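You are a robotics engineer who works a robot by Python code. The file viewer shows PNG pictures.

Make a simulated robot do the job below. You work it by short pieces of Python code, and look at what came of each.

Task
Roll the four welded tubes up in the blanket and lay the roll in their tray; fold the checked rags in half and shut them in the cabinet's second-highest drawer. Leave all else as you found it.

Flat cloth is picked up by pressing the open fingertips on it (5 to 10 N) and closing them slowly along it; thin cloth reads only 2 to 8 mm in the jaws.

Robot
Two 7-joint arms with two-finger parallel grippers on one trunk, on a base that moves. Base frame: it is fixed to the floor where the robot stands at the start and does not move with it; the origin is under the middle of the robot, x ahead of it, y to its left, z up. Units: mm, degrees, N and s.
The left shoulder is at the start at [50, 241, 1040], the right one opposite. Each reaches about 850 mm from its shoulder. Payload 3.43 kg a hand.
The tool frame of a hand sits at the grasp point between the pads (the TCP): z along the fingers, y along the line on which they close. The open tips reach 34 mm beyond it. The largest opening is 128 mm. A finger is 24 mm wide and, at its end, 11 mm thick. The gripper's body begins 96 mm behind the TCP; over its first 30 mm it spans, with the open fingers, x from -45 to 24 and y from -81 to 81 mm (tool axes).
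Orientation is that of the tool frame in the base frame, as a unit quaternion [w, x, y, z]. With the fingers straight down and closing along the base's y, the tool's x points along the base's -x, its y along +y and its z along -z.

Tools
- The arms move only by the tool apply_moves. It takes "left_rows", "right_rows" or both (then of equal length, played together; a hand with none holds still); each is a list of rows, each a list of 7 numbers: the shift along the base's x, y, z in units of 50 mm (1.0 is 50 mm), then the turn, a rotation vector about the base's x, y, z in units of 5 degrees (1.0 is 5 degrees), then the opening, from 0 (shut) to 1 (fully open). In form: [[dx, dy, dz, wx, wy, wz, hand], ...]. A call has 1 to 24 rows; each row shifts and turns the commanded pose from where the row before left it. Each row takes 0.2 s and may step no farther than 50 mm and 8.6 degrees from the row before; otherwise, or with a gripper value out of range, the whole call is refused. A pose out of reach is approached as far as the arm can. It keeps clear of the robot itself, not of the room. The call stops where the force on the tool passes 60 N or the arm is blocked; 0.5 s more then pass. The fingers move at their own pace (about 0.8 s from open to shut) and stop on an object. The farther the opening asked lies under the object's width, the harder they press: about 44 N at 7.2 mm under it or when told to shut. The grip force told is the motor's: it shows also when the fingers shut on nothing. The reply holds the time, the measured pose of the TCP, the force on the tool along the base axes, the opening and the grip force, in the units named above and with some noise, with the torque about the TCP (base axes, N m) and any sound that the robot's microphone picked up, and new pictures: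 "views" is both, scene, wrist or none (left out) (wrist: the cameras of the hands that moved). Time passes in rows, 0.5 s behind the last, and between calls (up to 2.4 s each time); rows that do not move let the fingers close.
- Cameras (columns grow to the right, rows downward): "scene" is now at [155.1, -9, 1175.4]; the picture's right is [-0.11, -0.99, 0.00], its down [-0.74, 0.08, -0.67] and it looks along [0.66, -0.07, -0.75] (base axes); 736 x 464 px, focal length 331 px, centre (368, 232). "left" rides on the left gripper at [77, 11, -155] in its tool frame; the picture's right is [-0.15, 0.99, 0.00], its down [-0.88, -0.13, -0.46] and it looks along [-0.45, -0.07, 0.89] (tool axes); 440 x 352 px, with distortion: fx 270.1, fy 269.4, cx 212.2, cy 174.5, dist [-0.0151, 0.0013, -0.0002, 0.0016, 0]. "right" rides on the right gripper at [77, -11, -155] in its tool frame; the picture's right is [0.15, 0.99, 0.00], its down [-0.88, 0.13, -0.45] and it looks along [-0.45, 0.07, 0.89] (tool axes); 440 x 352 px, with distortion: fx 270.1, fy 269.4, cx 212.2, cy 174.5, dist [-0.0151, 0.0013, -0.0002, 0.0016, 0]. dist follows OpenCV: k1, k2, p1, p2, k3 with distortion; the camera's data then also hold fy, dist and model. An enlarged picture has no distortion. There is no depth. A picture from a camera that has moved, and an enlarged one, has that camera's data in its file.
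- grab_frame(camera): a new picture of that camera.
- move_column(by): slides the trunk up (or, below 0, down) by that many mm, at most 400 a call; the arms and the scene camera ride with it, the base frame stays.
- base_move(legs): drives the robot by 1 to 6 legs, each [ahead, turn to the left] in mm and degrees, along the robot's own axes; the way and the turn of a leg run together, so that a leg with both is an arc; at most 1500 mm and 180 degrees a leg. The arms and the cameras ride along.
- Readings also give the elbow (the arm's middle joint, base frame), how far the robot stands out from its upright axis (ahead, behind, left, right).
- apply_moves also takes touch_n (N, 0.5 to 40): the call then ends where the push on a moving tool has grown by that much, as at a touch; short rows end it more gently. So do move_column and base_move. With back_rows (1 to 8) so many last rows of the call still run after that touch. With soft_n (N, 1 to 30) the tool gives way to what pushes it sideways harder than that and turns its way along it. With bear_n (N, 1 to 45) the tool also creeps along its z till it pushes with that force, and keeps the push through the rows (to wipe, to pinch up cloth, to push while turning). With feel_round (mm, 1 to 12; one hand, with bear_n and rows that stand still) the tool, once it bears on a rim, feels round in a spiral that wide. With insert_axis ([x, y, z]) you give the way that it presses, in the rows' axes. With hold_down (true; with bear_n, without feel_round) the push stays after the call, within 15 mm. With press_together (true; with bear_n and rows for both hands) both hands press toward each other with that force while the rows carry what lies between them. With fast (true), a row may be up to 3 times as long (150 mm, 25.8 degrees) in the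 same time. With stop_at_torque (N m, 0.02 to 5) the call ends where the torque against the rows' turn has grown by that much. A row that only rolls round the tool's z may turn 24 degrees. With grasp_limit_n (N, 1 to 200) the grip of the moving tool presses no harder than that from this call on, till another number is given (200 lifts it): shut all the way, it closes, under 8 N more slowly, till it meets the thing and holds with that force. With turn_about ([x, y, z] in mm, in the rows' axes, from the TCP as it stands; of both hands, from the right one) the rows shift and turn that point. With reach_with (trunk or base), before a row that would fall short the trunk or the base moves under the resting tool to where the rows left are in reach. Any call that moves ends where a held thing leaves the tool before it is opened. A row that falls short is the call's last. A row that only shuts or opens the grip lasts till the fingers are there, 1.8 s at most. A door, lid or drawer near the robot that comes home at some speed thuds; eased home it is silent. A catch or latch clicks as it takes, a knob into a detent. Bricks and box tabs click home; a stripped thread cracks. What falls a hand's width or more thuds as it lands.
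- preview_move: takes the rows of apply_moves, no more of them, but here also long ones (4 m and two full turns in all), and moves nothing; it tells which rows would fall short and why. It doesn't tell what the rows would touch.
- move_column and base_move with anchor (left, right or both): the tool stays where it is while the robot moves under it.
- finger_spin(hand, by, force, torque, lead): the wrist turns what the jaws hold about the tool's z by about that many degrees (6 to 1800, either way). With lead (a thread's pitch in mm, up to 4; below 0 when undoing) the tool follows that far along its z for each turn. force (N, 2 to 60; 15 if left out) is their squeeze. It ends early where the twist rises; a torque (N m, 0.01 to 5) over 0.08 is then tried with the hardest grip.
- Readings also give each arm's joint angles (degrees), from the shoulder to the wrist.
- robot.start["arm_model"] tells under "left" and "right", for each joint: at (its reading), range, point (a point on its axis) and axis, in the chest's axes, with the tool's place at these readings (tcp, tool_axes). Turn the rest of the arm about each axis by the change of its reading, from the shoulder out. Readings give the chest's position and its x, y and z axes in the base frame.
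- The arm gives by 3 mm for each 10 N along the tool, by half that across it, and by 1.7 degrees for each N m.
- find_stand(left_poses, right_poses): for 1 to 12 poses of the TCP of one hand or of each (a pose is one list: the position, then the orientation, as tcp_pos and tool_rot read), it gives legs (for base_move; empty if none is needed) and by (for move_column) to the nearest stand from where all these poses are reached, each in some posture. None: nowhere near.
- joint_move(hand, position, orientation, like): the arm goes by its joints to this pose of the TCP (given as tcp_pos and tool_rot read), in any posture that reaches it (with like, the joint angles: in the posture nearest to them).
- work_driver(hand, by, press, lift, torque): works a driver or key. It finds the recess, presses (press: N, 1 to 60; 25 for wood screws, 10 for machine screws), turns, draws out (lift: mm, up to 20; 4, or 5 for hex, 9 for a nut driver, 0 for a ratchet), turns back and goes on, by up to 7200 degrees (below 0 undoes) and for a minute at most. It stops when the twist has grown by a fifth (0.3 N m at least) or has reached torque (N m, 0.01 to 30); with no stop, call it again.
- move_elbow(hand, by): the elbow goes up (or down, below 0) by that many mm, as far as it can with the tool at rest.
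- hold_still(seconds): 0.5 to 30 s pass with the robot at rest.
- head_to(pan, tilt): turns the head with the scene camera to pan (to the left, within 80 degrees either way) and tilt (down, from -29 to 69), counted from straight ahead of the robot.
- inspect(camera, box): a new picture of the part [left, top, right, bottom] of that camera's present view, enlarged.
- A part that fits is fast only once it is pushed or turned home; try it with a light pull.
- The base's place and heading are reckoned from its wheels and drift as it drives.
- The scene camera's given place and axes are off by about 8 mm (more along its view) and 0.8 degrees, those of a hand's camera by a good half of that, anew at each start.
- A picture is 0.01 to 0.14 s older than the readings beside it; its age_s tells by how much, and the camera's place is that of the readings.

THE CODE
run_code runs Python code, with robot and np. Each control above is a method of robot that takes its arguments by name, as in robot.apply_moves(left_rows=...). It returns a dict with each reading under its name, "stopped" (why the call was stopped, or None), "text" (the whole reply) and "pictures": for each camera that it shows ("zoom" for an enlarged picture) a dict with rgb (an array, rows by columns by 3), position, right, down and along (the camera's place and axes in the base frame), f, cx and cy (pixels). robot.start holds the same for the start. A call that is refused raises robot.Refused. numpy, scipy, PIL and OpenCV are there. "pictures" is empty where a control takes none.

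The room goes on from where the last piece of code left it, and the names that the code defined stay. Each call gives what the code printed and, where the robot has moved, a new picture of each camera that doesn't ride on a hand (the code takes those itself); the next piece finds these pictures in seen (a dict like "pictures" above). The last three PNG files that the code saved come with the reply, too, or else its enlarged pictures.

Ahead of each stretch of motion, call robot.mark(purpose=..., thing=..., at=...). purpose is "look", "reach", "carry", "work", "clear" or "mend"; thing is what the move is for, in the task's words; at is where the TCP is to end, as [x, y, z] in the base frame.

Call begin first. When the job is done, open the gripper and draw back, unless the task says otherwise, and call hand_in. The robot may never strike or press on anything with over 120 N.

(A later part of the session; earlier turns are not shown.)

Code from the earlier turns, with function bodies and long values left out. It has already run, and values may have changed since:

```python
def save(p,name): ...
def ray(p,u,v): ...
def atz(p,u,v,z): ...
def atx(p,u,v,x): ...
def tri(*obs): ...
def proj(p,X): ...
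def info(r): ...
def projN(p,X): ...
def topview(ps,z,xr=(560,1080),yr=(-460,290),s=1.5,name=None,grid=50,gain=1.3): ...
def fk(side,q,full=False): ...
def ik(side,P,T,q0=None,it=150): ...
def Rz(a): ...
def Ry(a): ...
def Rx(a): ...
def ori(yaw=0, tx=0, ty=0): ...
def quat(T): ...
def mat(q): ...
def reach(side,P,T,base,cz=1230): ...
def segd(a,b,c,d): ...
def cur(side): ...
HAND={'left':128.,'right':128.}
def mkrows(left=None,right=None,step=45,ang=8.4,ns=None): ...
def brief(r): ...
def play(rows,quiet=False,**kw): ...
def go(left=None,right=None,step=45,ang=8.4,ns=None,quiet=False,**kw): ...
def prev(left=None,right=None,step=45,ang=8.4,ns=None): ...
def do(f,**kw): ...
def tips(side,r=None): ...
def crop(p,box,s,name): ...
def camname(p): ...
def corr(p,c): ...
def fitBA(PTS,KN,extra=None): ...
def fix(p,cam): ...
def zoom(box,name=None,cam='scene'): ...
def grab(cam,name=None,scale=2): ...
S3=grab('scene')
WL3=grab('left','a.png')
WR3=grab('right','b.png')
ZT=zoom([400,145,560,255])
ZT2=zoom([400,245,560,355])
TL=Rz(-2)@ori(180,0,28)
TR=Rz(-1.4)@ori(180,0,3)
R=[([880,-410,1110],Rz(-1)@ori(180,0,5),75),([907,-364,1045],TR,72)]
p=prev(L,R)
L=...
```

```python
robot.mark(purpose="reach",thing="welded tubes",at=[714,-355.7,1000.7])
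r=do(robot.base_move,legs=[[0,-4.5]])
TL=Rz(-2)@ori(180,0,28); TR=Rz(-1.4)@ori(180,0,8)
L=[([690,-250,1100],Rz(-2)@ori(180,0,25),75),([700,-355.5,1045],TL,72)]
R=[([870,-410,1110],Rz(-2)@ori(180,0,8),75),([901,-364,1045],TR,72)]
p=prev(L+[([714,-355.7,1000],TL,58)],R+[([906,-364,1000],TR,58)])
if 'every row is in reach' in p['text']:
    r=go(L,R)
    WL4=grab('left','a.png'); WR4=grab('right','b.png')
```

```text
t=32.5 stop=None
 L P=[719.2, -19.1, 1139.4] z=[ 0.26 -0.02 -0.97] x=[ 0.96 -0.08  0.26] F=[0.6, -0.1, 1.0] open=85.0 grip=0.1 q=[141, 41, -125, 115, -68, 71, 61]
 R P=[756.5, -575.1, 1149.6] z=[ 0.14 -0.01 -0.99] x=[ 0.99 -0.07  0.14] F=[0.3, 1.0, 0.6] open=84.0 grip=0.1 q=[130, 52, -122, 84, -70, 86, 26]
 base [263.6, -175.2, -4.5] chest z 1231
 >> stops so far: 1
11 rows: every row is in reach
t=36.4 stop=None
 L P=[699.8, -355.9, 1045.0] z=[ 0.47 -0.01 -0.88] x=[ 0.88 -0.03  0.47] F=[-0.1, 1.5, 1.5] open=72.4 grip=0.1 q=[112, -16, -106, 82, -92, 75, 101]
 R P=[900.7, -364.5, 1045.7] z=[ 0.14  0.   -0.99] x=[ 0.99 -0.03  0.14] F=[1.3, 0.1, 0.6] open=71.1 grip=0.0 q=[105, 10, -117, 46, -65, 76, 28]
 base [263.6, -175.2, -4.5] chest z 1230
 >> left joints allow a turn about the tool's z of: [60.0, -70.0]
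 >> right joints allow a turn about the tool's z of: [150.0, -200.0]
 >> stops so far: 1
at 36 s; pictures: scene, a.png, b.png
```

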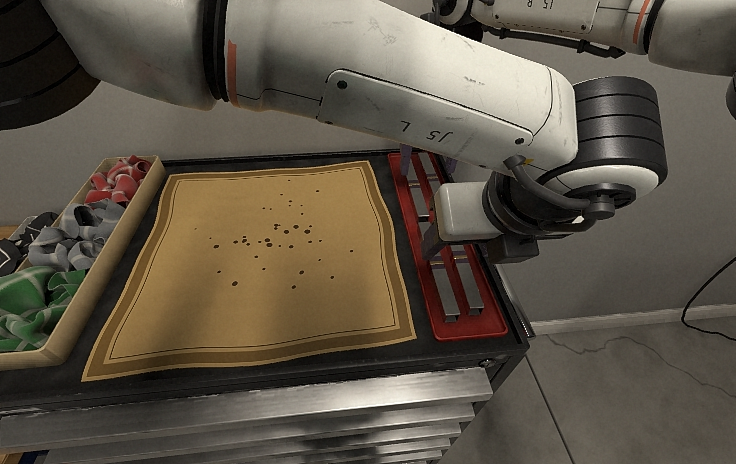

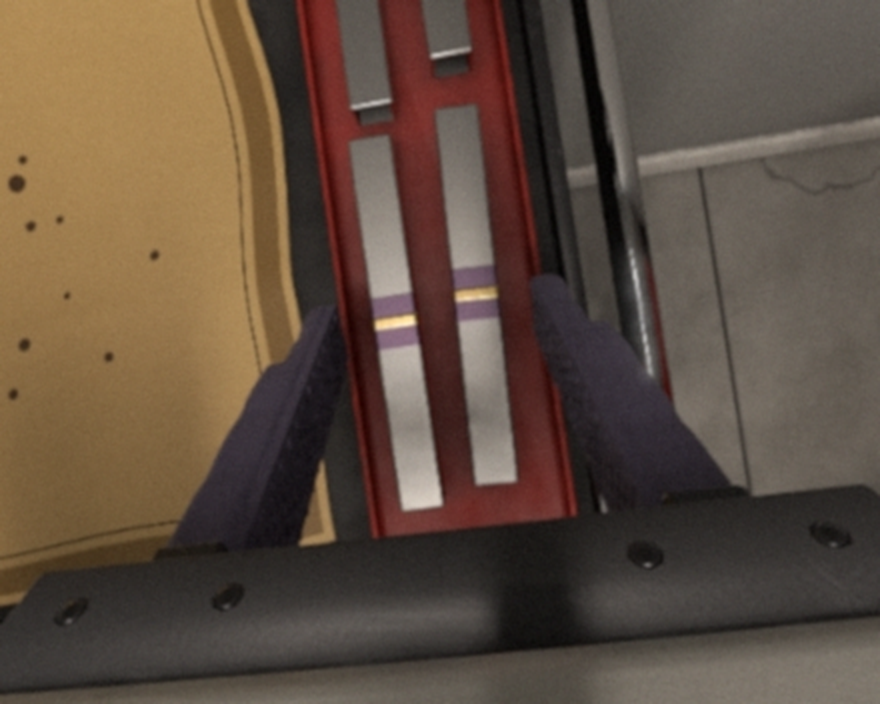

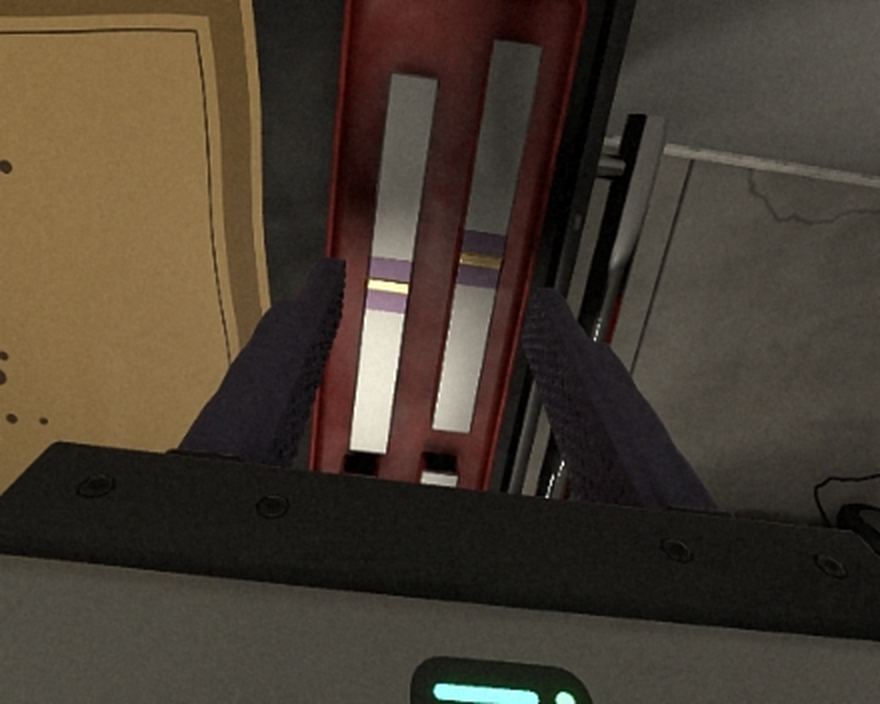

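```python
S4=grab('scene')
for n,p,pts in (('NL',WL4,[(350,140),(388,135),(402,509),(443,506)]),('NR',WL4,[(436,108),(476,104),(475,485),(517,482)]),('FL',WR4,[(392,73),(437,78),(350,451),(386,454)]),('FR',WR4,[(494,41),(541,45),(433,429),(469,432)])):
    X=np.array([atz(p,u/2,v/2,982) for u,v in pts]); print(n,X[:,:2].round(1).tolist(),X.mean(0).round(1))
print(tri((WL4,350/2,106/2),(WR4,350/2,451/2)),tri((WL4,471/2,50/2),(WR4,469/2,432/2)))
print(tri((WL4,402/2,509/2),(S4,445,317)))
print(atz(WL4,333/2,542/2,960),atz(S4,417,339,960))
# tray rim
print([atz(WL4,u/2,v/2,968).round(1) for u,v in [(372,535),(300,10),(577,515),(503,10)]],[atz(WR4,u/2,v/2,968).round(1) for u,v in [(346,10),(587,10)]])
```

```text
NL [[804.8, -330.3], [803.6, -347.6], [636.9, -325.3], [635.4, -343.6]] [ 720.2 -336.7  982. ]
NR [[811.3, -370.9], [809.4, -388.6], [642.5, -359.2], [641.0, -377.6]] [ 726.  -374.1  982. ]
FL [[986.8, -337.7], [987.1, -355.3], [818.1, -333.8], [818.4, -351.5]] [ 902.6 -344.6  982. ]
FR [[1002.4, -375.3], [1003.3, -393.5], [834.6, -372.8], [835.0, -390.3]] [ 918.8 -383.   982. ]
(array([ 819.184, -333.545,  983.943]), [0.4, 0.4]) (array([ 834.417, -390.619,  980.981]), [0.1, 0.1])
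(array([ 635.889, -324.863,  978.641]), [0.1, 0.1])
[ 619.963 -285.112  960.   ] [ 619.638 -286.778  960.   ]
[array([ 623. , -306.7,  968. ]), array([ 878.6, -314.8,  968. ]), array([ 618.2, -402.9,  968. ]), array([ 857.3, -410.1,  968. ])] [array([1009. , -316.5,  968. ]), array([1020.7, -412. ,  968. ])]
at 36 s; pictures: none, as the robot has not moved
```

```python
robot.mark(purpose="reach",thing="welded tubes",at=[714,-355.4,1001])
L=[([713,-355.4,1009],TL,66),([714,-355.4,1001],TL,58)]
R=[([906,-363.8,1009],TR,66),([907,-363.8,1001],TR,58)]
r=go(L,R,step=[20,4])
r=go([(None,None,0)],[(None,None,0)],grasp_limit_n=30)
WL5=grab('left','a.png'); WR5=grab('right','b.png')
```

```text
t=37.6 stop=None
 L P=[714.1, -355.3, 1001.0] z=[ 0.47 -0.02 -0.88] x=[ 0.88 -0.03  0.47] F=[-0.3, -0.7, 1.9] open=58.0 grip=0.1 q=[106, -16, -109, 80, -98, 72, 101]
 R P=[906.2, -364.1, 1000.2] z=[ 0.14 -0.01 -0.99] x=[ 0.99 -0.02  0.14] F=[-1.5, 0.5, -0.1] open=58.0 grip=0.0 q=[100, 9, -118, 44, -66, 72, 27]
 base [263.6, -175.2, -4.5] chest z 1230
 >> left joints allow a turn about the tool's z of: [30.0, -70.0]
 >> right joints allow a turn about the tool's z of: [150.0, -200.0]
 >> stops so far: 1
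t=43.2 stop=None
 L P=[714.1, -355.4, 1001.1] z=[ 0.47 -0.02 -0.88] x=[ 0.88 -0.03  0.47] F=[-0.1, -0.7, 2.6] open=41.5 grip=29.6 q=[106, -16, -109, 80, -98, 72, 101]
 R P=[906.3, -364.3, 1000.3] z=[ 0.14 -0.01 -0.99] x=[ 0.99 -0.02  0.14] F=[-1.6, 0.4, -0.1] open=41.5 grip=26.3 q=[100, 9, -118, 44, -66, 72, 27]
 base [263.6, -175.2, -4.5] chest z 1230
 >> left joints allow a turn about the tool's z of: [30.0, -70.0]
 >> right joints allow a turn about the tool's z of: [150.0, -200.0]
 >> stops so far: 1
at 44 s; pictures: scene, a.png, b.png
```

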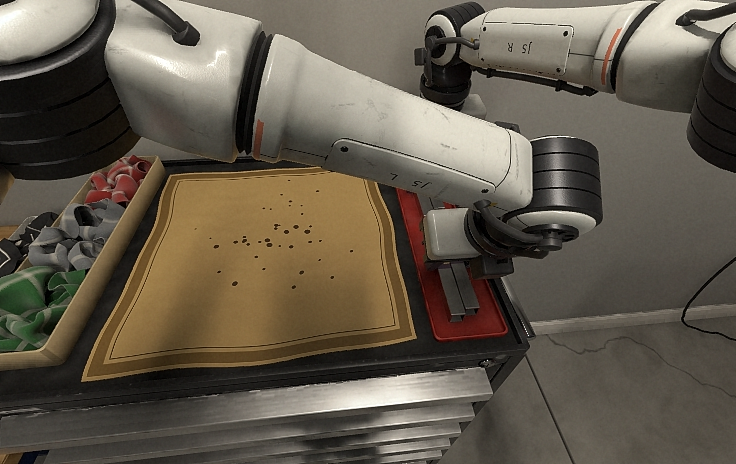

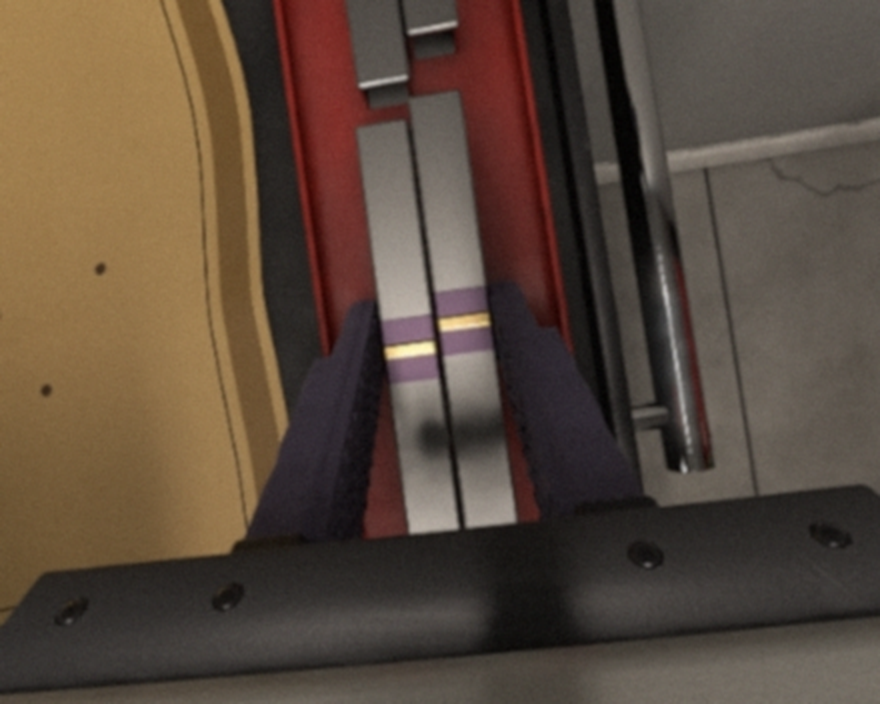

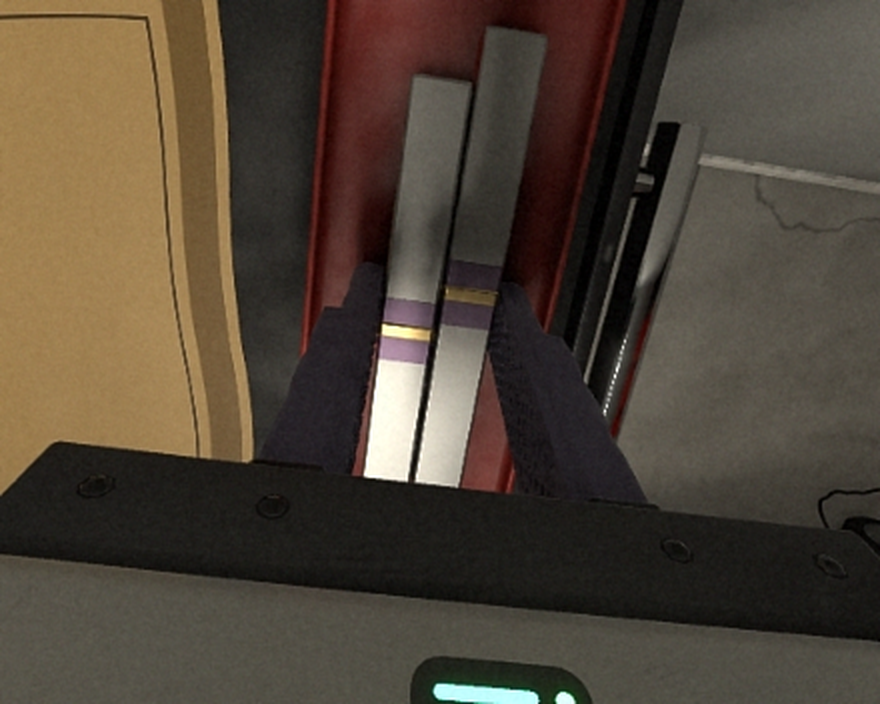

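```python
PL0,TL0,_=cur('left'); PR0,TR0,_=cur('right')
cL0=np.array([723,-355.4,0]); cR0=np.array([910.5,-363.8,0])
def carry_wp(s,dz):
    M=(1-s)*(cL0+cR0)/2+s*np.array([726,-85,0]); a=(1-s)*-2.55+s*-89.5
    hd=94+2*np.sin(np.pi*s)-5.2*s**3
    u=Rz(a)@[1,0,0]; out=[]
    for P0,T0,c0,y0,sg in ((PL0,TL0,cL0,-2,-1),(PR0,TR0,cR0,-1.4,1)):
        R_=Rz(s*(-89.5-y0)); out.append((M+sg*hd*u+R_@(P0-c0)+[0,0,dz],R_@T0,0))
    return out
W=[carry_wp(s,dz) for s,dz in ((0,22),(0.09,40),(0.18,45),(.27,45),(.36,45),(.45,45),(.54,45),(.63,45),(.72,45),(.81,42),(.9,35),(.97,25),(1,15),(1,6))]
L=[w[0] for w in W];R=[w[1] for w in W]
p=prev(L,R)
if 'every row is in reach' in p['text']:
    robot.mark(purpose="carry",thing="welded tubes",at=[float(x) for x in L[-1][0]])
    r=go(L,R)
    WL6=grab('left','a.png'); WR6=grab('right','b.png')
```

```text
14 rows: every row is in reach
t=49.9 stop=None
 L P=[725.6, 13.4, 1004.8] z=[ 0.   -0.47 -0.88] x=[ 0.01 -0.88  0.47] F=[-1.2, 1.5, -3.2] open=41.5 grip=29.6 q=[104, 64, -110, 106, -64, 61, -51]
 R P=[727.5, -168.6, 1004.6] z=[-0.   -0.14 -0.99] x=[ 0.01 -0.99  0.14] F=[-0.4, 0.7, -4.3] open=41.5 grip=26.0 q=[116, -10, -125, 72, -52, 71, 150]
 base [263.6, -175.2, -4.5] chest z 1230
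 >> left joints allow a turn about the tool's z of: [120.0, -230.0]
 >> right joints allow a turn about the tool's z of: [20.0, -330.0]
 >> stops so far: 1
at 51 s; pictures: scene, a.png, b.png
```

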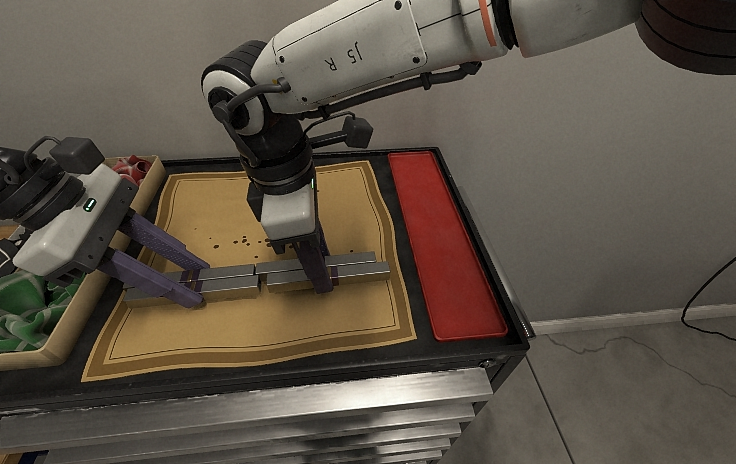

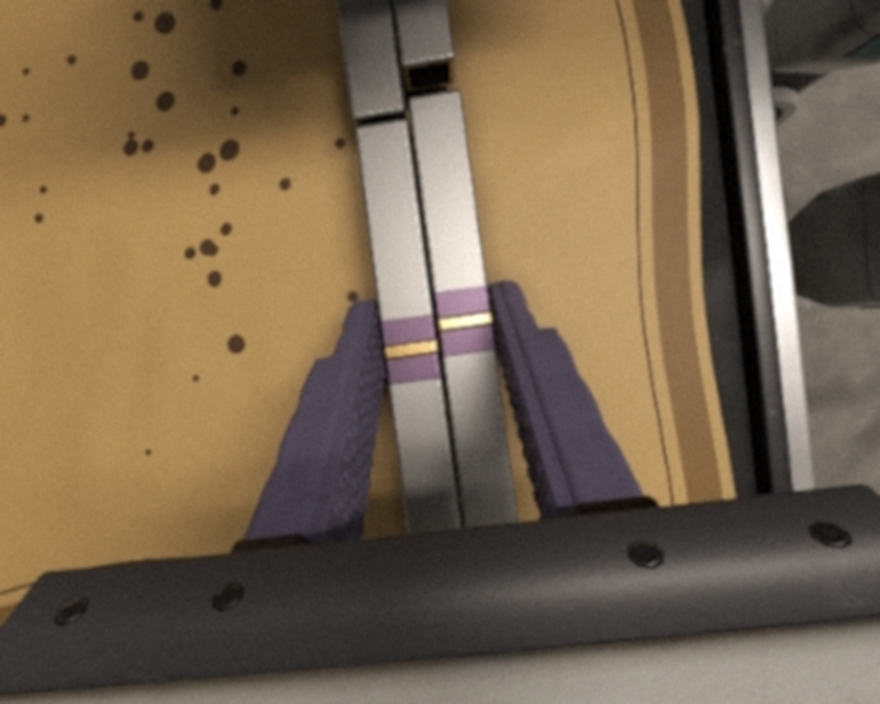

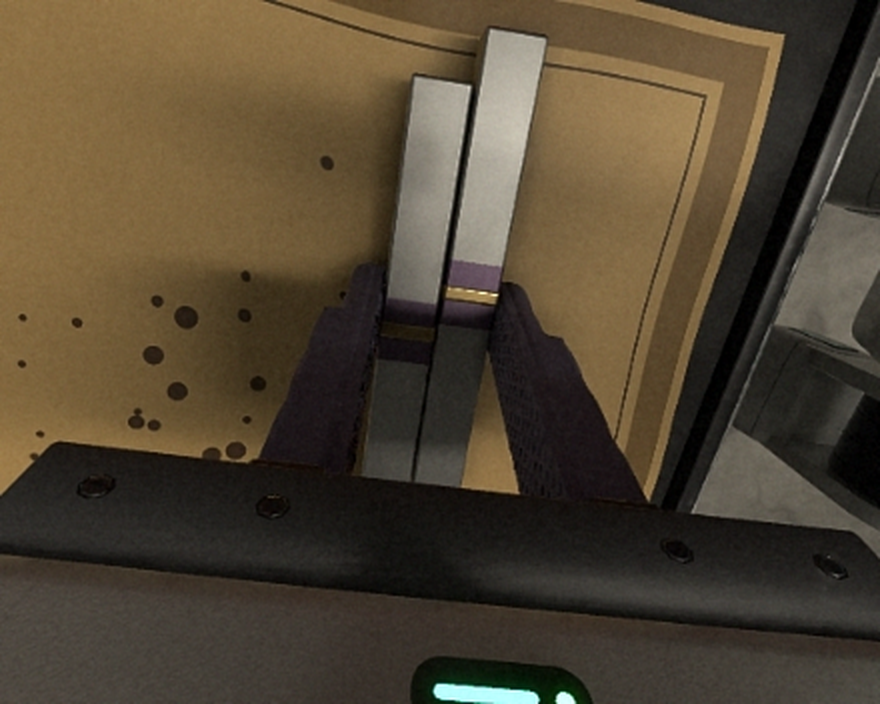

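```python
PL,TL,_=cur('left'); PR,TR,_=cur('right')
r=go([(PL+[0.3,0,-5],None,0)],[(PR+[-0.3,0,-5],None,0)],step=2.5)
robot.mark(purpose="clear",thing="welded tubes",at=[float(x) for x in PL+[0,15,45]])
r=go([(None,None,56)],[(None,None,56)])
V90=ori(89.5+1)  # camera toward -y, jaws along x
V90=ori(90)
robot.mark(purpose="reach",thing="blanket",at=[640,45,996])
L=[(PL+[0,12,30],None,56),([665,40,1040],ori(90,-10),40),([640,45,1020],V90,34)]
R=[(PR+[0,4,32],None,56),([665,-205,1040],ori(90,-2),40),([640,-215,1020],V90,34)]
p=prev(L,R)
if 'every row is in reach' in p['text']:
    r=go(L,R)
    WL7=grab('left','a.png'); WR7=grab('right','b.png')
```

```text
t=54.1 stop=None
 L P=[725.6, 12.6, 1000.6] z=[ 0.   -0.47 -0.88] x=[ 0.01 -0.88  0.47] F=[-1.8, 2.3, -3.3] open=41.5 grip=29.6 q=[103, 64, -111, 106, -64, 61, -51]
 R P=[727.0, -169.4, 999.8] z=[-0.   -0.14 -0.99] x=[ 0.01 -0.99  0.14] F=[-0.8, 1.1, -5.4] open=41.5 grip=26.7 q=[116, -10, -126, 72, -53, 71, 151]
 base [263.6, -175.2, -4.5] chest z 1230
 >> left joints allow a turn about the tool's z of: [120.0, -230.0]
 >> right joints allow a turn about the tool's z of: [20.0, -330.0]
 >> stops so far: 1
t=55.2 stop=None
 L P=[725.2, 12.7, 1001.6] z=[ 0.   -0.47 -0.88] x=[ 0.01 -0.88  0.47] F=[-0.2, 1.7, 0.5] open=56.4 grip=0.1 q=[103, 64, -110, 106, -64, 61, -51]
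 R P=[727.1, -169.3, 1000.8] z=[-0.   -0.14 -0.99] x=[ 0.01 -0.99  0.14] F=[-1.4, 0.0, -1.1] open=56.4 grip=0.1 q=[116, -10, -126, 72, -53, 71, 151]
 base [263.6, -175.2, -4.5] chest z 1230
 >> left joints allow a turn about the tool's z of: [120.0, -230.0]
 >> right joints allow a turn about the tool's z of: [20.0, -330.0]
 >> stops so far: 1
6 rows: every row is in reach
t=56.9 stop=None
 L P=[639.7, 46.1, 1020.2] z=[ 0.01 -0.   -1.  ] x=[-0. -1.  0.] F=[1.3, 0.8, 1.7] open=34.3 grip=0.1 q=[116, 61, -114, 127, -81, 81, -23]
 R P=[639.3, -214.5, 1020.2] z=[-0. -0. -1.] x=[-0. -1.  0.] F=[-0.5, -0.3, 0.9] open=34.3 grip=0.0 q=[127, 5, -124, 105, -55, 57, 162]
 base [263.6, -175.2, -4.5] chest z 1231
 >> left joints allow a turn about the tool's z of: [150.0, -200.0]
 >> right joints allow a turn about the tool's z of: [40.0, -340.0]
 >> stops so far: 1
at 57 s; pictures: scene, a.png, b.png
```

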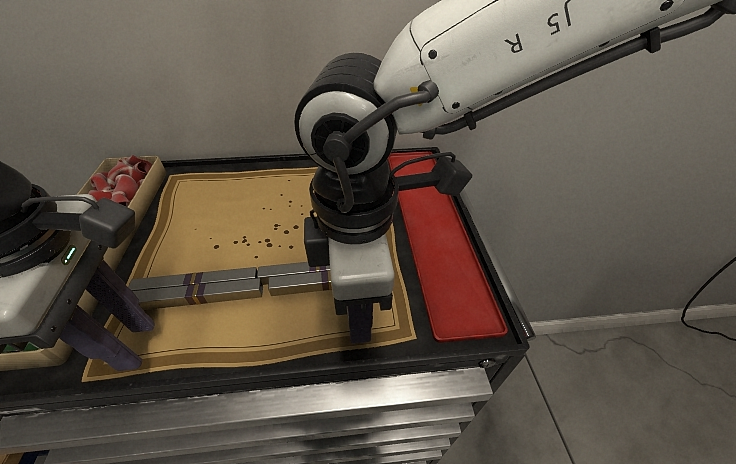

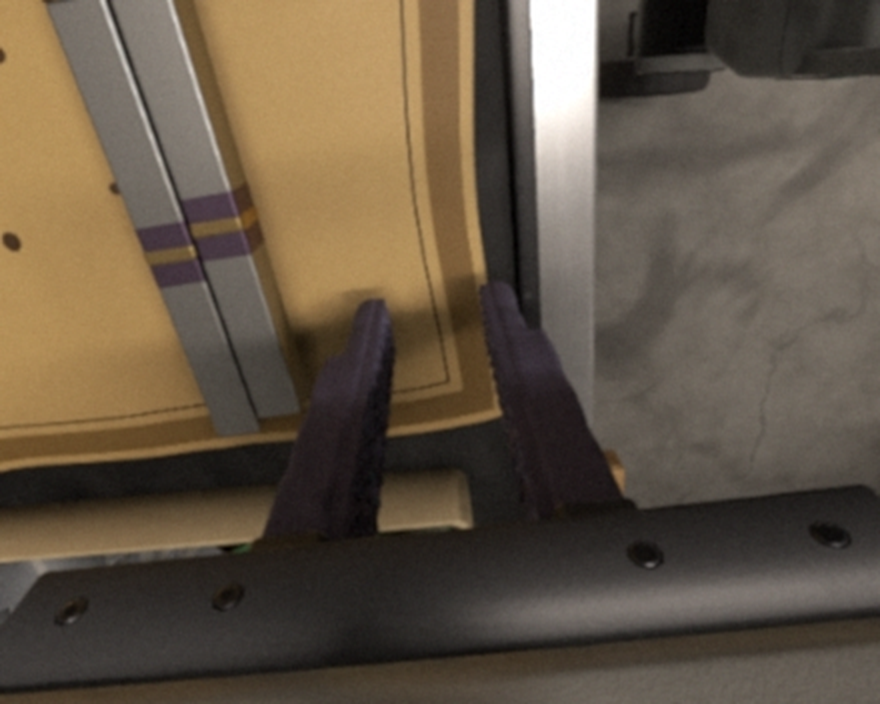

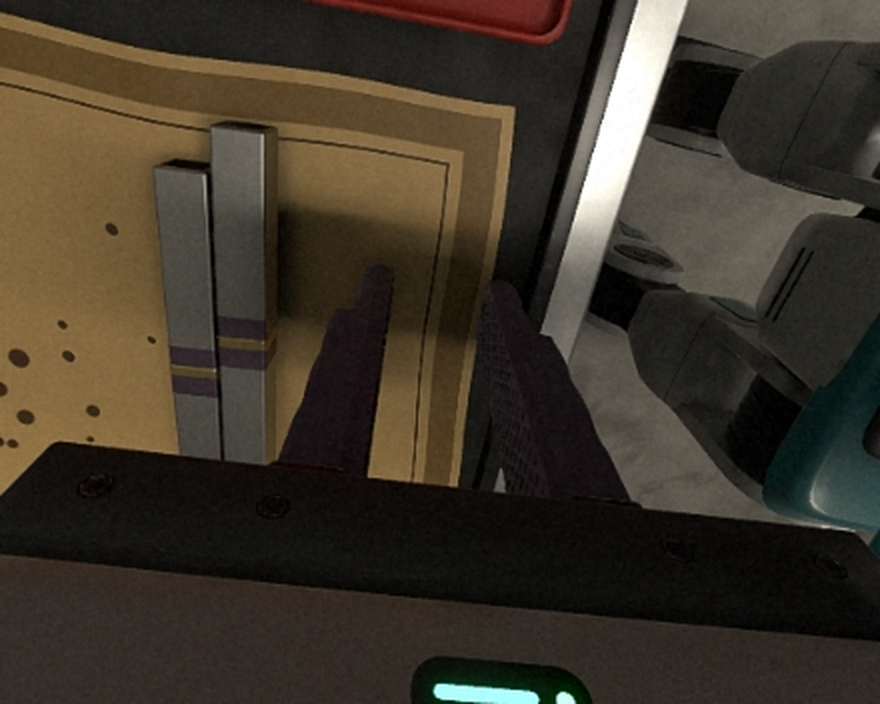

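```python
print([atz(WL7,u/2,v/2,960).round(1) for u,v in [(475,150),(481,250),(501,416)]])
print([atz(WR7,u/2,v/2,960).round(1) for u,v in [(514,106),(494,270),(470,420)]])
print('rim',atz(WL7,512/2,250/2,968),atz(WR7,543/2,250/2,968))
print('tubes',[atz(WL7,u/2,v/2,980).round(1) for u,v in [(216,434),(293,416)]],[atz(WR7,u/2,v/2,980).round(1) for u,v in [(155,168),(264,127)]])
robot.mark(purpose="reach",thing="blanket",at=[643,45,994])
r=go([([642,45,998],V90,34)],[([642,-215,998],V90,34)],step=12)
def still(n,sides=('left','right')): return {s:[[0,0,0,0,0,0,HAND[s]/128]]*n for s in sides}
r=play(still(6),bear_n=7)
```

```text
[array([617.7,  -9.3, 960. ]), array([619.6,  29.9, 960. ]), array([618.8, 113. , 960. ])]
[array([ 621.7, -285.1,  960. ]), array([ 616., -221.,  960.]), array([ 612. , -143.4,  960. ])]
rim [607.937  29.233 968.   ] [ 599.618 -234.774  968.   ]
tubes [array([746.7,  89.7, 980. ]), array([709.9,  85.5, 980. ])] [array([ 747.5, -247.6,  980. ]), array([ 708.8, -266.9,  980. ])]
t=57.7 stop=None
 L P=[641.6, 43.8, 997.3] z=[-0.01  0.   -1.  ] x=[ 0.01 -1.   -0.  ] F=[-1.0, 2.5, 2.6] open=34.3 grip=0.0 q=[114, 59, -117, 126, -83, 78, -22]
 R P=[642.5, -215.0, 997.7] z=[-0.  0. -1.] x=[ 0.01 -1.   -0.  ] F=[0.0, -0.8, -0.6] open=34.3 grip=0.0 q=[125, 5, -126, 105, -57, 54, 162]
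 base [263.6, -175.2, -4.5] chest z 1231
 >> left joints allow a turn about the tool's z of: [150.0, -200.0]
 >> right joints allow a turn about the tool's z of: [40.0, -340.0]
 >> stops so far: 1
t=59.3 stop=None
 L P=[641.5, 43.7, 995.4] z=[-0.  0. -1.] x=[ 0.01 -1.   -0.  ] F=[0.3, 2.6, 4.9] open=34.3 grip=0.1 q=[114, 59, -117, 126, -83, 78, -22]
 R P=[642.6, -214.8, 995.2] z=[-0.  0. -1.] x=[ 0.01 -1.   -0.  ] F=[0.9, -0.1, 6.8] open=34.5 grip=0.6 q=[124, 4, -126, 104, -57, 54, 162]
 base [263.6, -175.2, -4.5] chest z 1231
 >> left joints allow a turn about the tool's z of: [150.0, -190.0]
 >> right joints allow a turn about the tool's z of: [30.0, -340.0]
 >> stops so far: 1
at 59 s; pictures: scene
```

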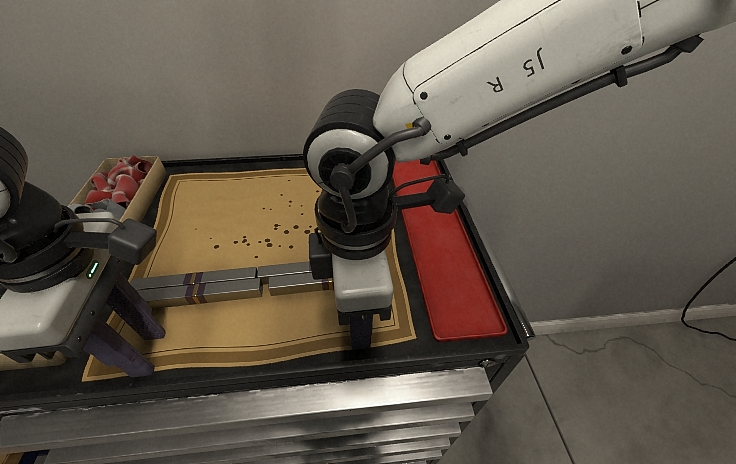

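```python
robot.mark(purpose="work",thing="blanket",at=[655,44,995])
ops=[34,34,30,26,22,18,14,8,0,0,0]
rows=[]; o0=34
for o in ops:
    d=(o0-max(o,6))/2*0.9 if o0>6 else 0; rows.append([d/50,0,0,0,0,0,o/128]); o0=max(o,6)
r=play({'left':rows,'right':rows},bear_n=8,grasp_limit_n=30)
WL8=grab('left','a.png'); WR8=grab('right','b.png')
```

```text
t=62.3 stop=None
 L P=[654.0, 43.4, 995.3] z=[-0. -0. -1.] x=[ 0. -1.  0.] F=[-2.5, 1.5, 7.0] open=7.0 grip=25.4 q=[113, 58, -117, 123, -83, 77, -24]
 R P=[653.8, -214.4, 995.2] z=[-0.  0. -1.] x=[-0. -1. -0.] F=[-2.1, 1.4, 9.0] open=2.0 grip=27.3 q=[123, 4, -126, 102, -57, 55, 161]
 base [263.6, -175.2, -4.5] chest z 1231
 >> left joints allow a turn about the tool's z of: [140.0, -200.0]
 >> right joints allow a turn about the tool's z of: [30.0, -340.0]
 >> stops so far: 1
at 62 s; pictures: scene, a.png, b.png
```

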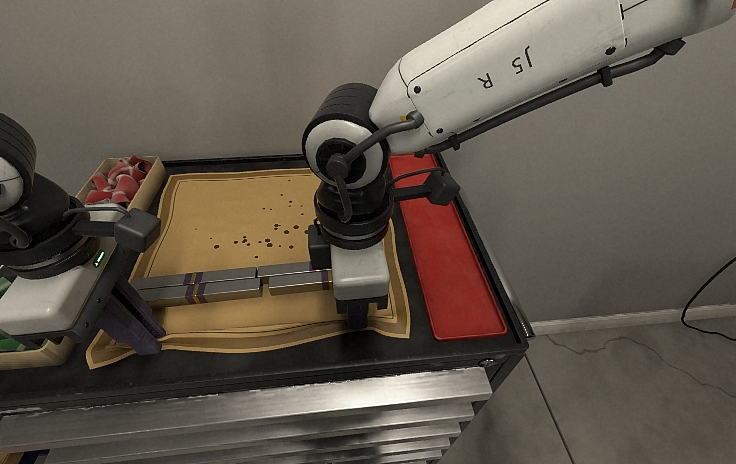

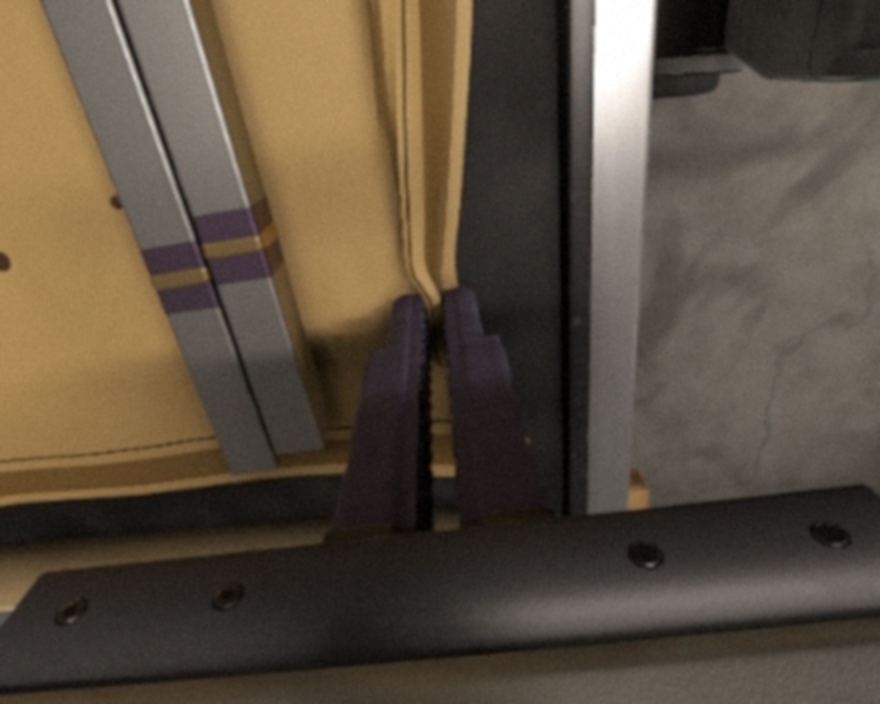

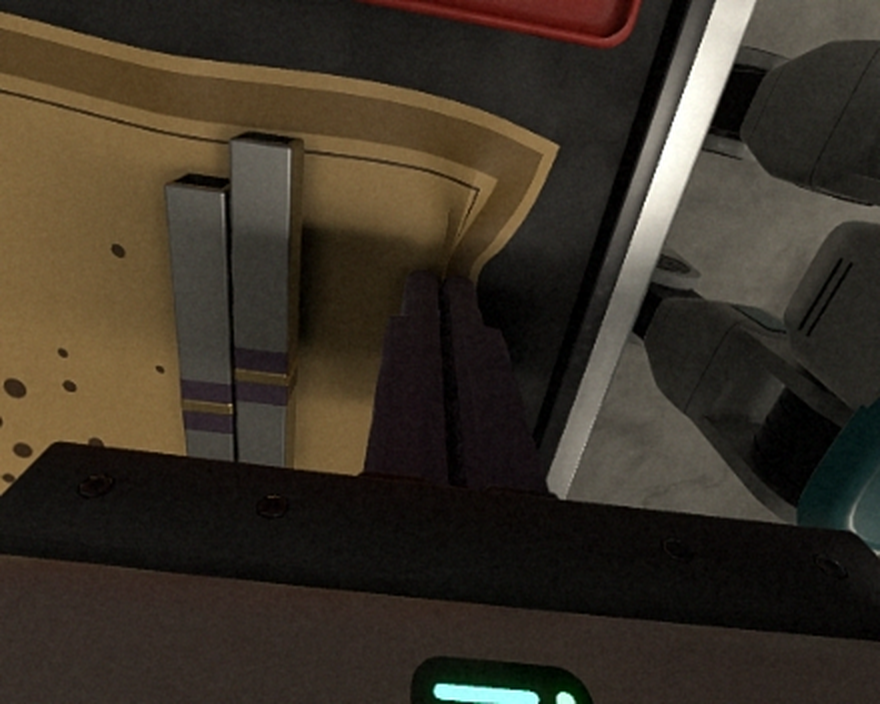

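```python
def tipwp(x,y,z,T,o=0,d=34): return (np.array([x,y,z],float)-d*T[:,2],T,o)
path=[(658,975,-2),(668,991,-6),(684,1004,-11),(704,1009,-16),(722,1006,-21),(735,996,-25)]
L=[tipwp(x,43.4,z,ori(90,0,t)) for x,z,t in path]; R=[tipwp(x,-214.4,z,ori(90,0,t)) for x,z,t in path]
p=prev(L,R)
if 'every row is in reach' in p['text']:
    robot.mark(purpose="work",thing="blanket",at=[float(x) for x in L[-1][0]])
    r=go(L,R,step=15)
    WL9=grab('left','a.png'); WR9=grab('right','b.png')
```

```text
6 rows: every row is in reach
t=65.1 stop=None
 L P=[749.7, 43.4, 1023.8] z=[-0.42  0.01 -0.91] x=[ 0.   -1.   -0.01] F=[-2.0, -0.2, 0.3] open=6.8 grip=24.8 q=[103, 35, -112, 72, -60, 99, -52]
 R P=[750.2, -215.1, 1023.2] z=[-0.42  0.   -0.91] x=[-0. -1.  0.] F=[-1.5, 1.4, 0.8] open=2.0 grip=27.1 q=[101, -9, -122, 38, -41, 99, 126]
 base [263.5, -175.2, -4.5] chest z 1231
 >> left joints allow a turn about the tool's z of: [120.0, -230.0]
 >> right joints allow a turn about the tool's z of: [50.0, -300.0]
 >> stops so far: 1
at 66 s; pictures: scene, a.png, b.png
```

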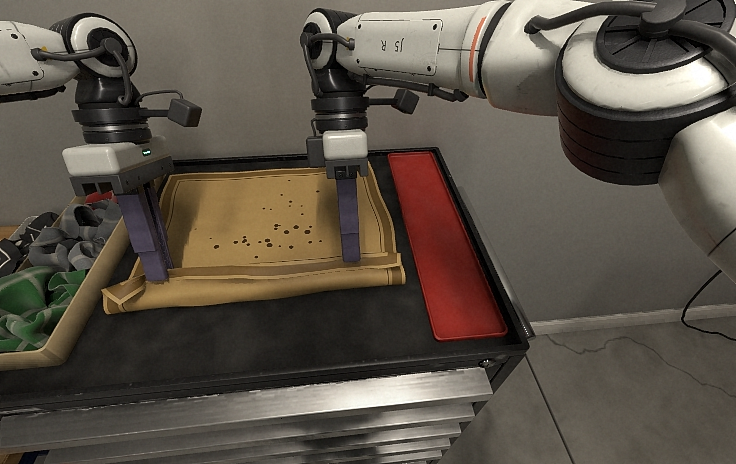

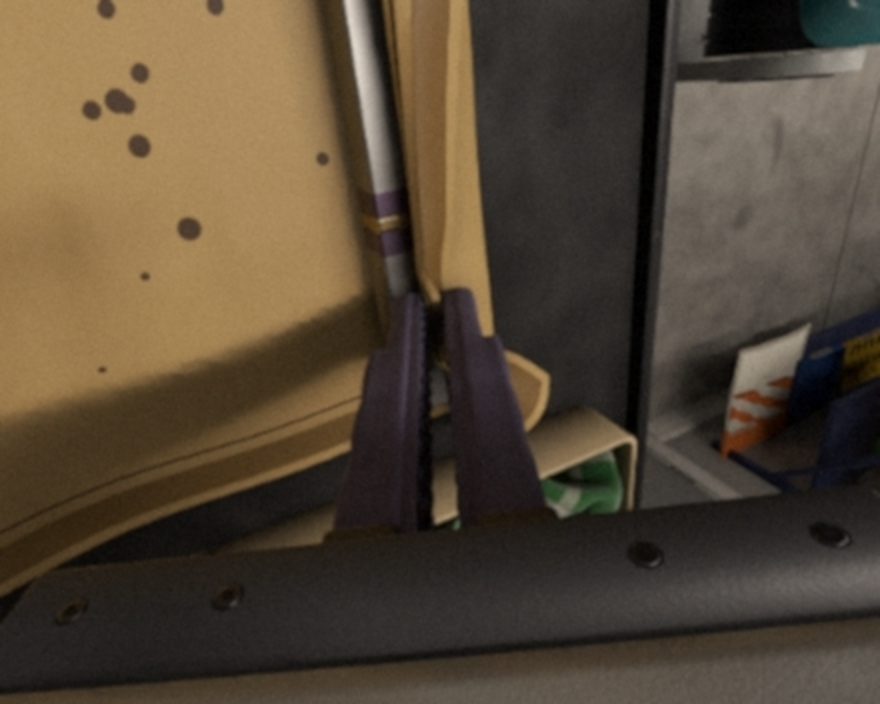

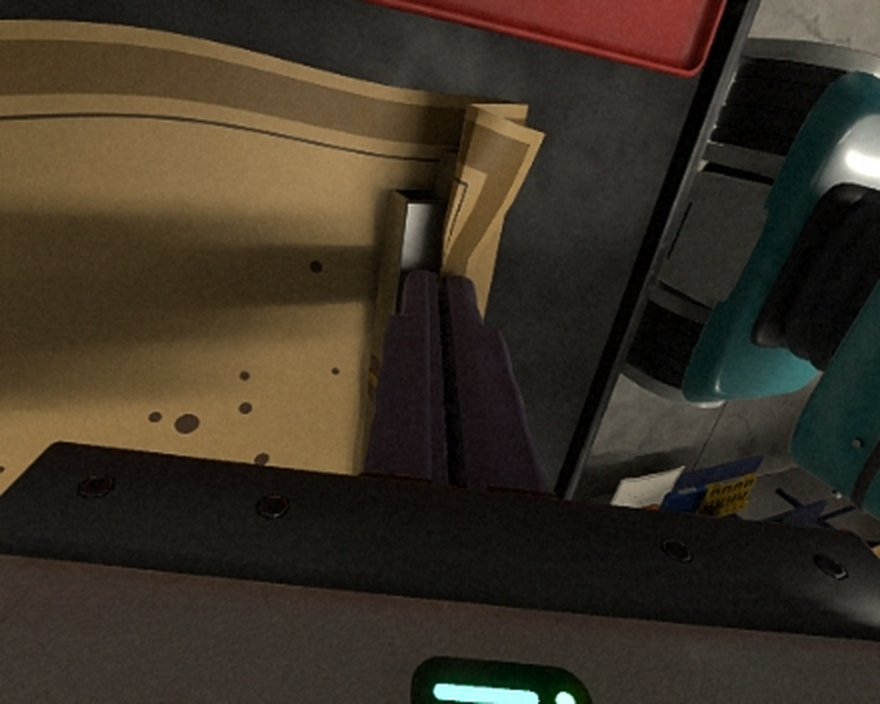

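```python
a=zoom([90,230,230,325],'a.png'); b=zoom([290,220,430,310],'b.png')
c=zoom([170,30,300,150],'c.png',cam='right')
print(atz(WR9,404/2,203/2,981),atz(WL9,365/2,120/2,981))
```

```text
[ 751.481 -248.285  981.   ] [747.419 -29.062 981.   ]
at 66 s; pictures: a.png, b.png, c.png
```

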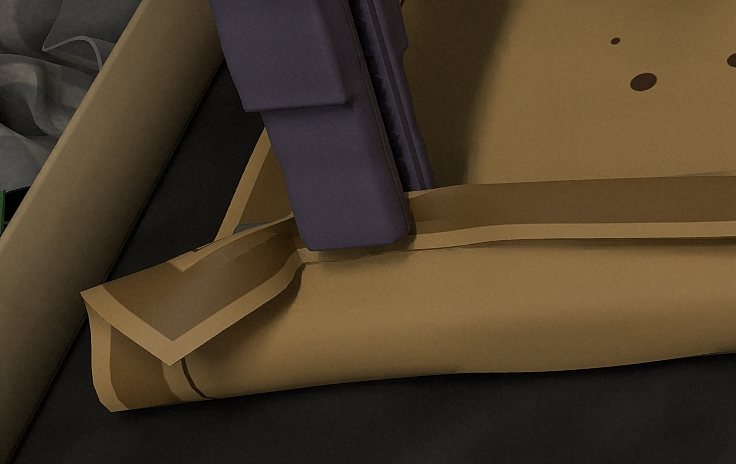

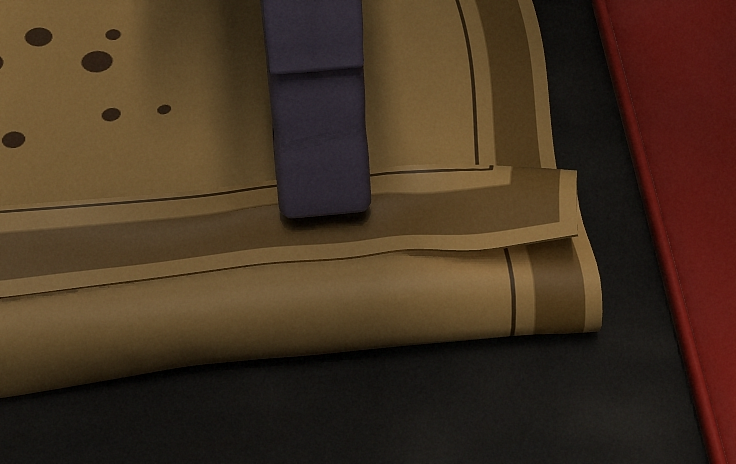

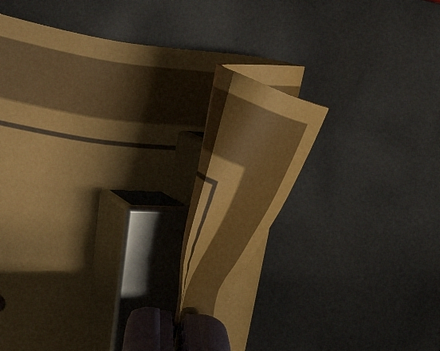

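```python
path=[(746,991,-27,0),(753,990,-27,0)]
L=[tipwp(x,43.4,z,ori(90,0,t),o) for x,z,t,o in path]; R=[tipwp(x,-214.8,z,ori(90,0,t),o) for x,z,t,o in path]
robot.mark(purpose="work",thing="blanket",at=[float(x) for x in L[-1][0]])
r=go(L,R,step=6)
WL9=grab('left','a.png'); WR9=grab('right','b.png')
a=zoom([90,220,430,325],'c.png')
print(atz(WR9,404/2,203/2,981))
```

```text
t=66.9 stop=None
 L P=[768.8, 43.9, 1020.3] z=[-0.46 -0.   -0.89] x=[ 0. -1.  0.] F=[-4.1, 0.3, 0.4] open=6.8 grip=25.0 q=[100, 31, -112, 61, -59, 103, -57]
 R P=[763.1, -214.9, 1020.7] z=[-0.46  0.   -0.89] x=[ 0. -1. -0.] F=[-1.7, 0.2, 1.3] open=2.0 grip=27.2 q=[94, -17, -123, 15, -42, 109, 117]
 base [263.6, -175.2, -4.5] chest z 1231
 >> right hand out of reach, approached as far as the arm can: row 5 (row 5: the arm would meet the robot's body; short by 4.0 mm and 0.0 degrees)
 >> left joints allow a turn about the tool's z of: [120.0, -240.0]
 >> right joints allow a turn about the tool's z of: [10.0, -290.0]
 >> stops so far: 1
[ 763.726 -248.947  981.   ]
at 67 s; pictures: scene, a.png, b.png, c.png
```

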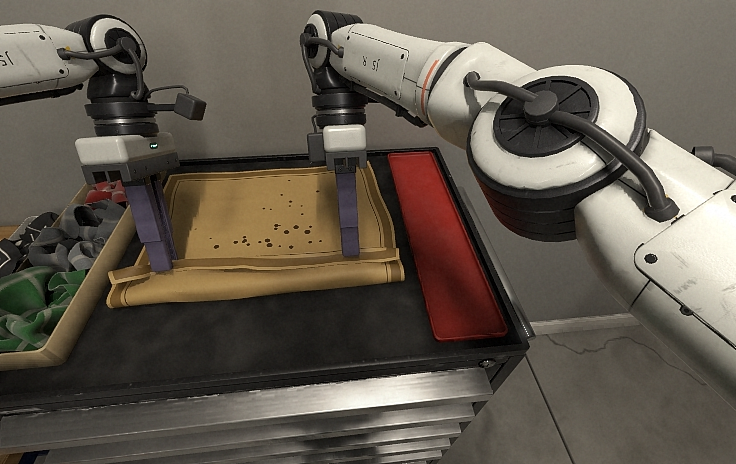

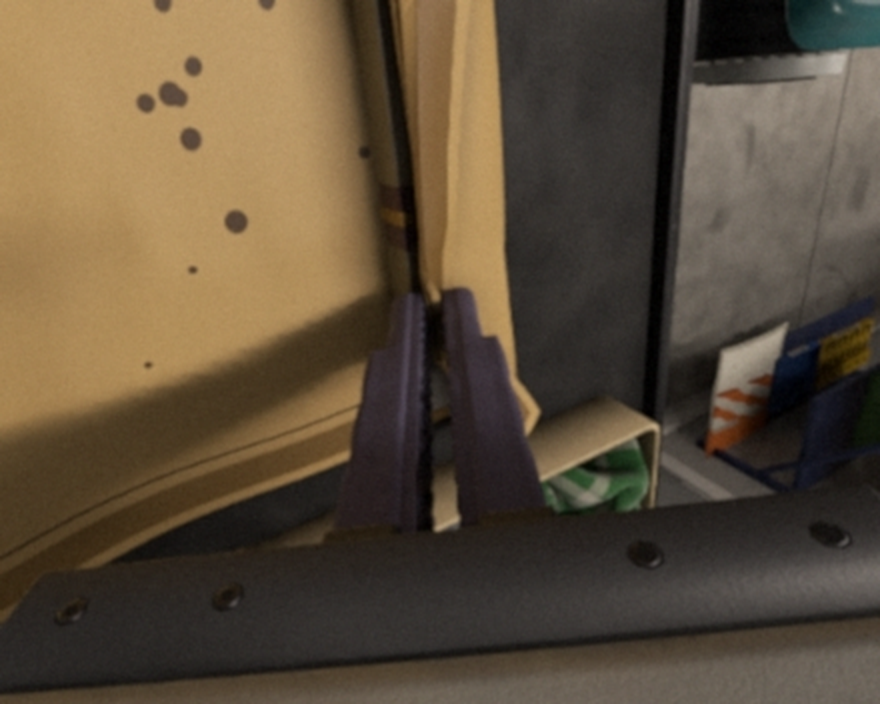

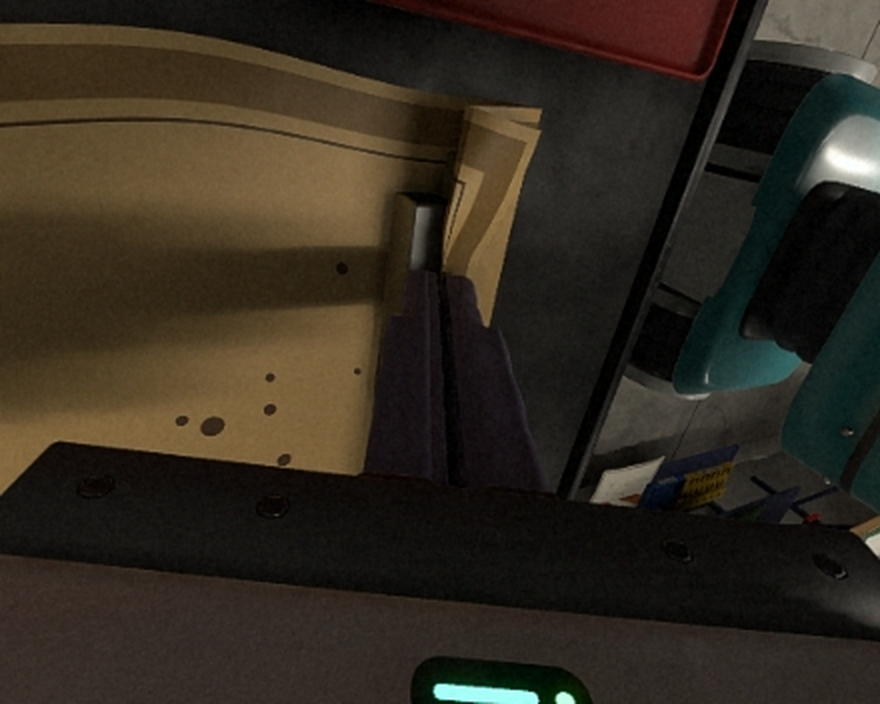

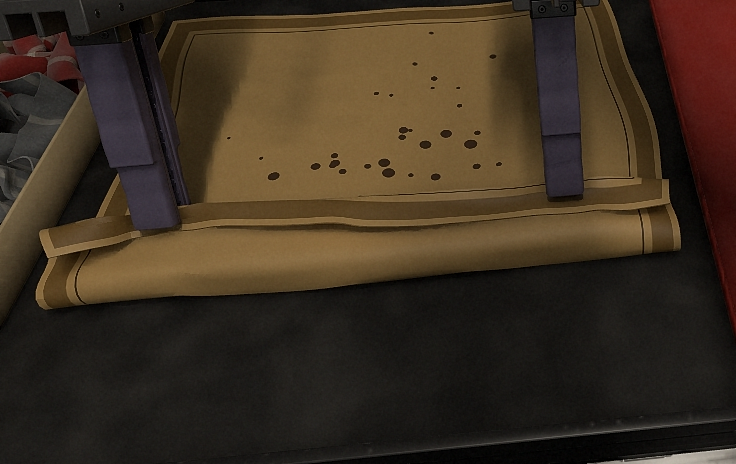

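```python
path=[(756,991,-22,12),(764,990,-17,18),(774,990,-12,20),(786,990,-7,20),(800,1000,-2,24),(815,1030,4,30)]
L=[tipwp(x+2,43.4,z,ori(90,0,t),o) for x,z,t,o in path]; R=[tipwp(x,-214.8,z,ori(90,0,t),o) for x,z,t,o in path]
p=prev(L,R)
if 'every row is in reach' in p['text']:
    robot.mark(purpose="work",thing="blanket",at=[float(x) for x in L[-1][0]])
    r=go(L,R,step=[6,6,6,8,15,30])
    WL9=grab('left','a.png'); WR9=grab('right','b.png')
    a=zoom([90,200,430,325],'c.png')
```

```text
6 rows: every row is in reach
t=69.5 stop=None
 L P=[814.1, 43.4, 1064.3] z=[ 0.08  0.   -1.  ] x=[-0.01 -1.   -0.  ] F=[-0.2, 0.3, 0.5] open=30.3 grip=0.1 q=[114, 42, -113, 87, -75, 81, -45]
 R P=[812.1, -215.2, 1064.2] z=[ 0.07  0.   -1.  ] x=[-0. -1. -0.] F=[-0.7, 1.7, -3.0] open=29.6 grip=0.1 q=[116, -1, -123, 62, -52, 73, 136]
 base [263.6, -175.2, -4.5] chest z 1231
 >> left joints allow a turn about the tool's z of: [120.0, -220.0]
 >> right joints allow a turn about the tool's z of: [40.0, -310.0]
 >> stops so far: 1
at 69 s; pictures: scene, a.png, b.png, c.png
```

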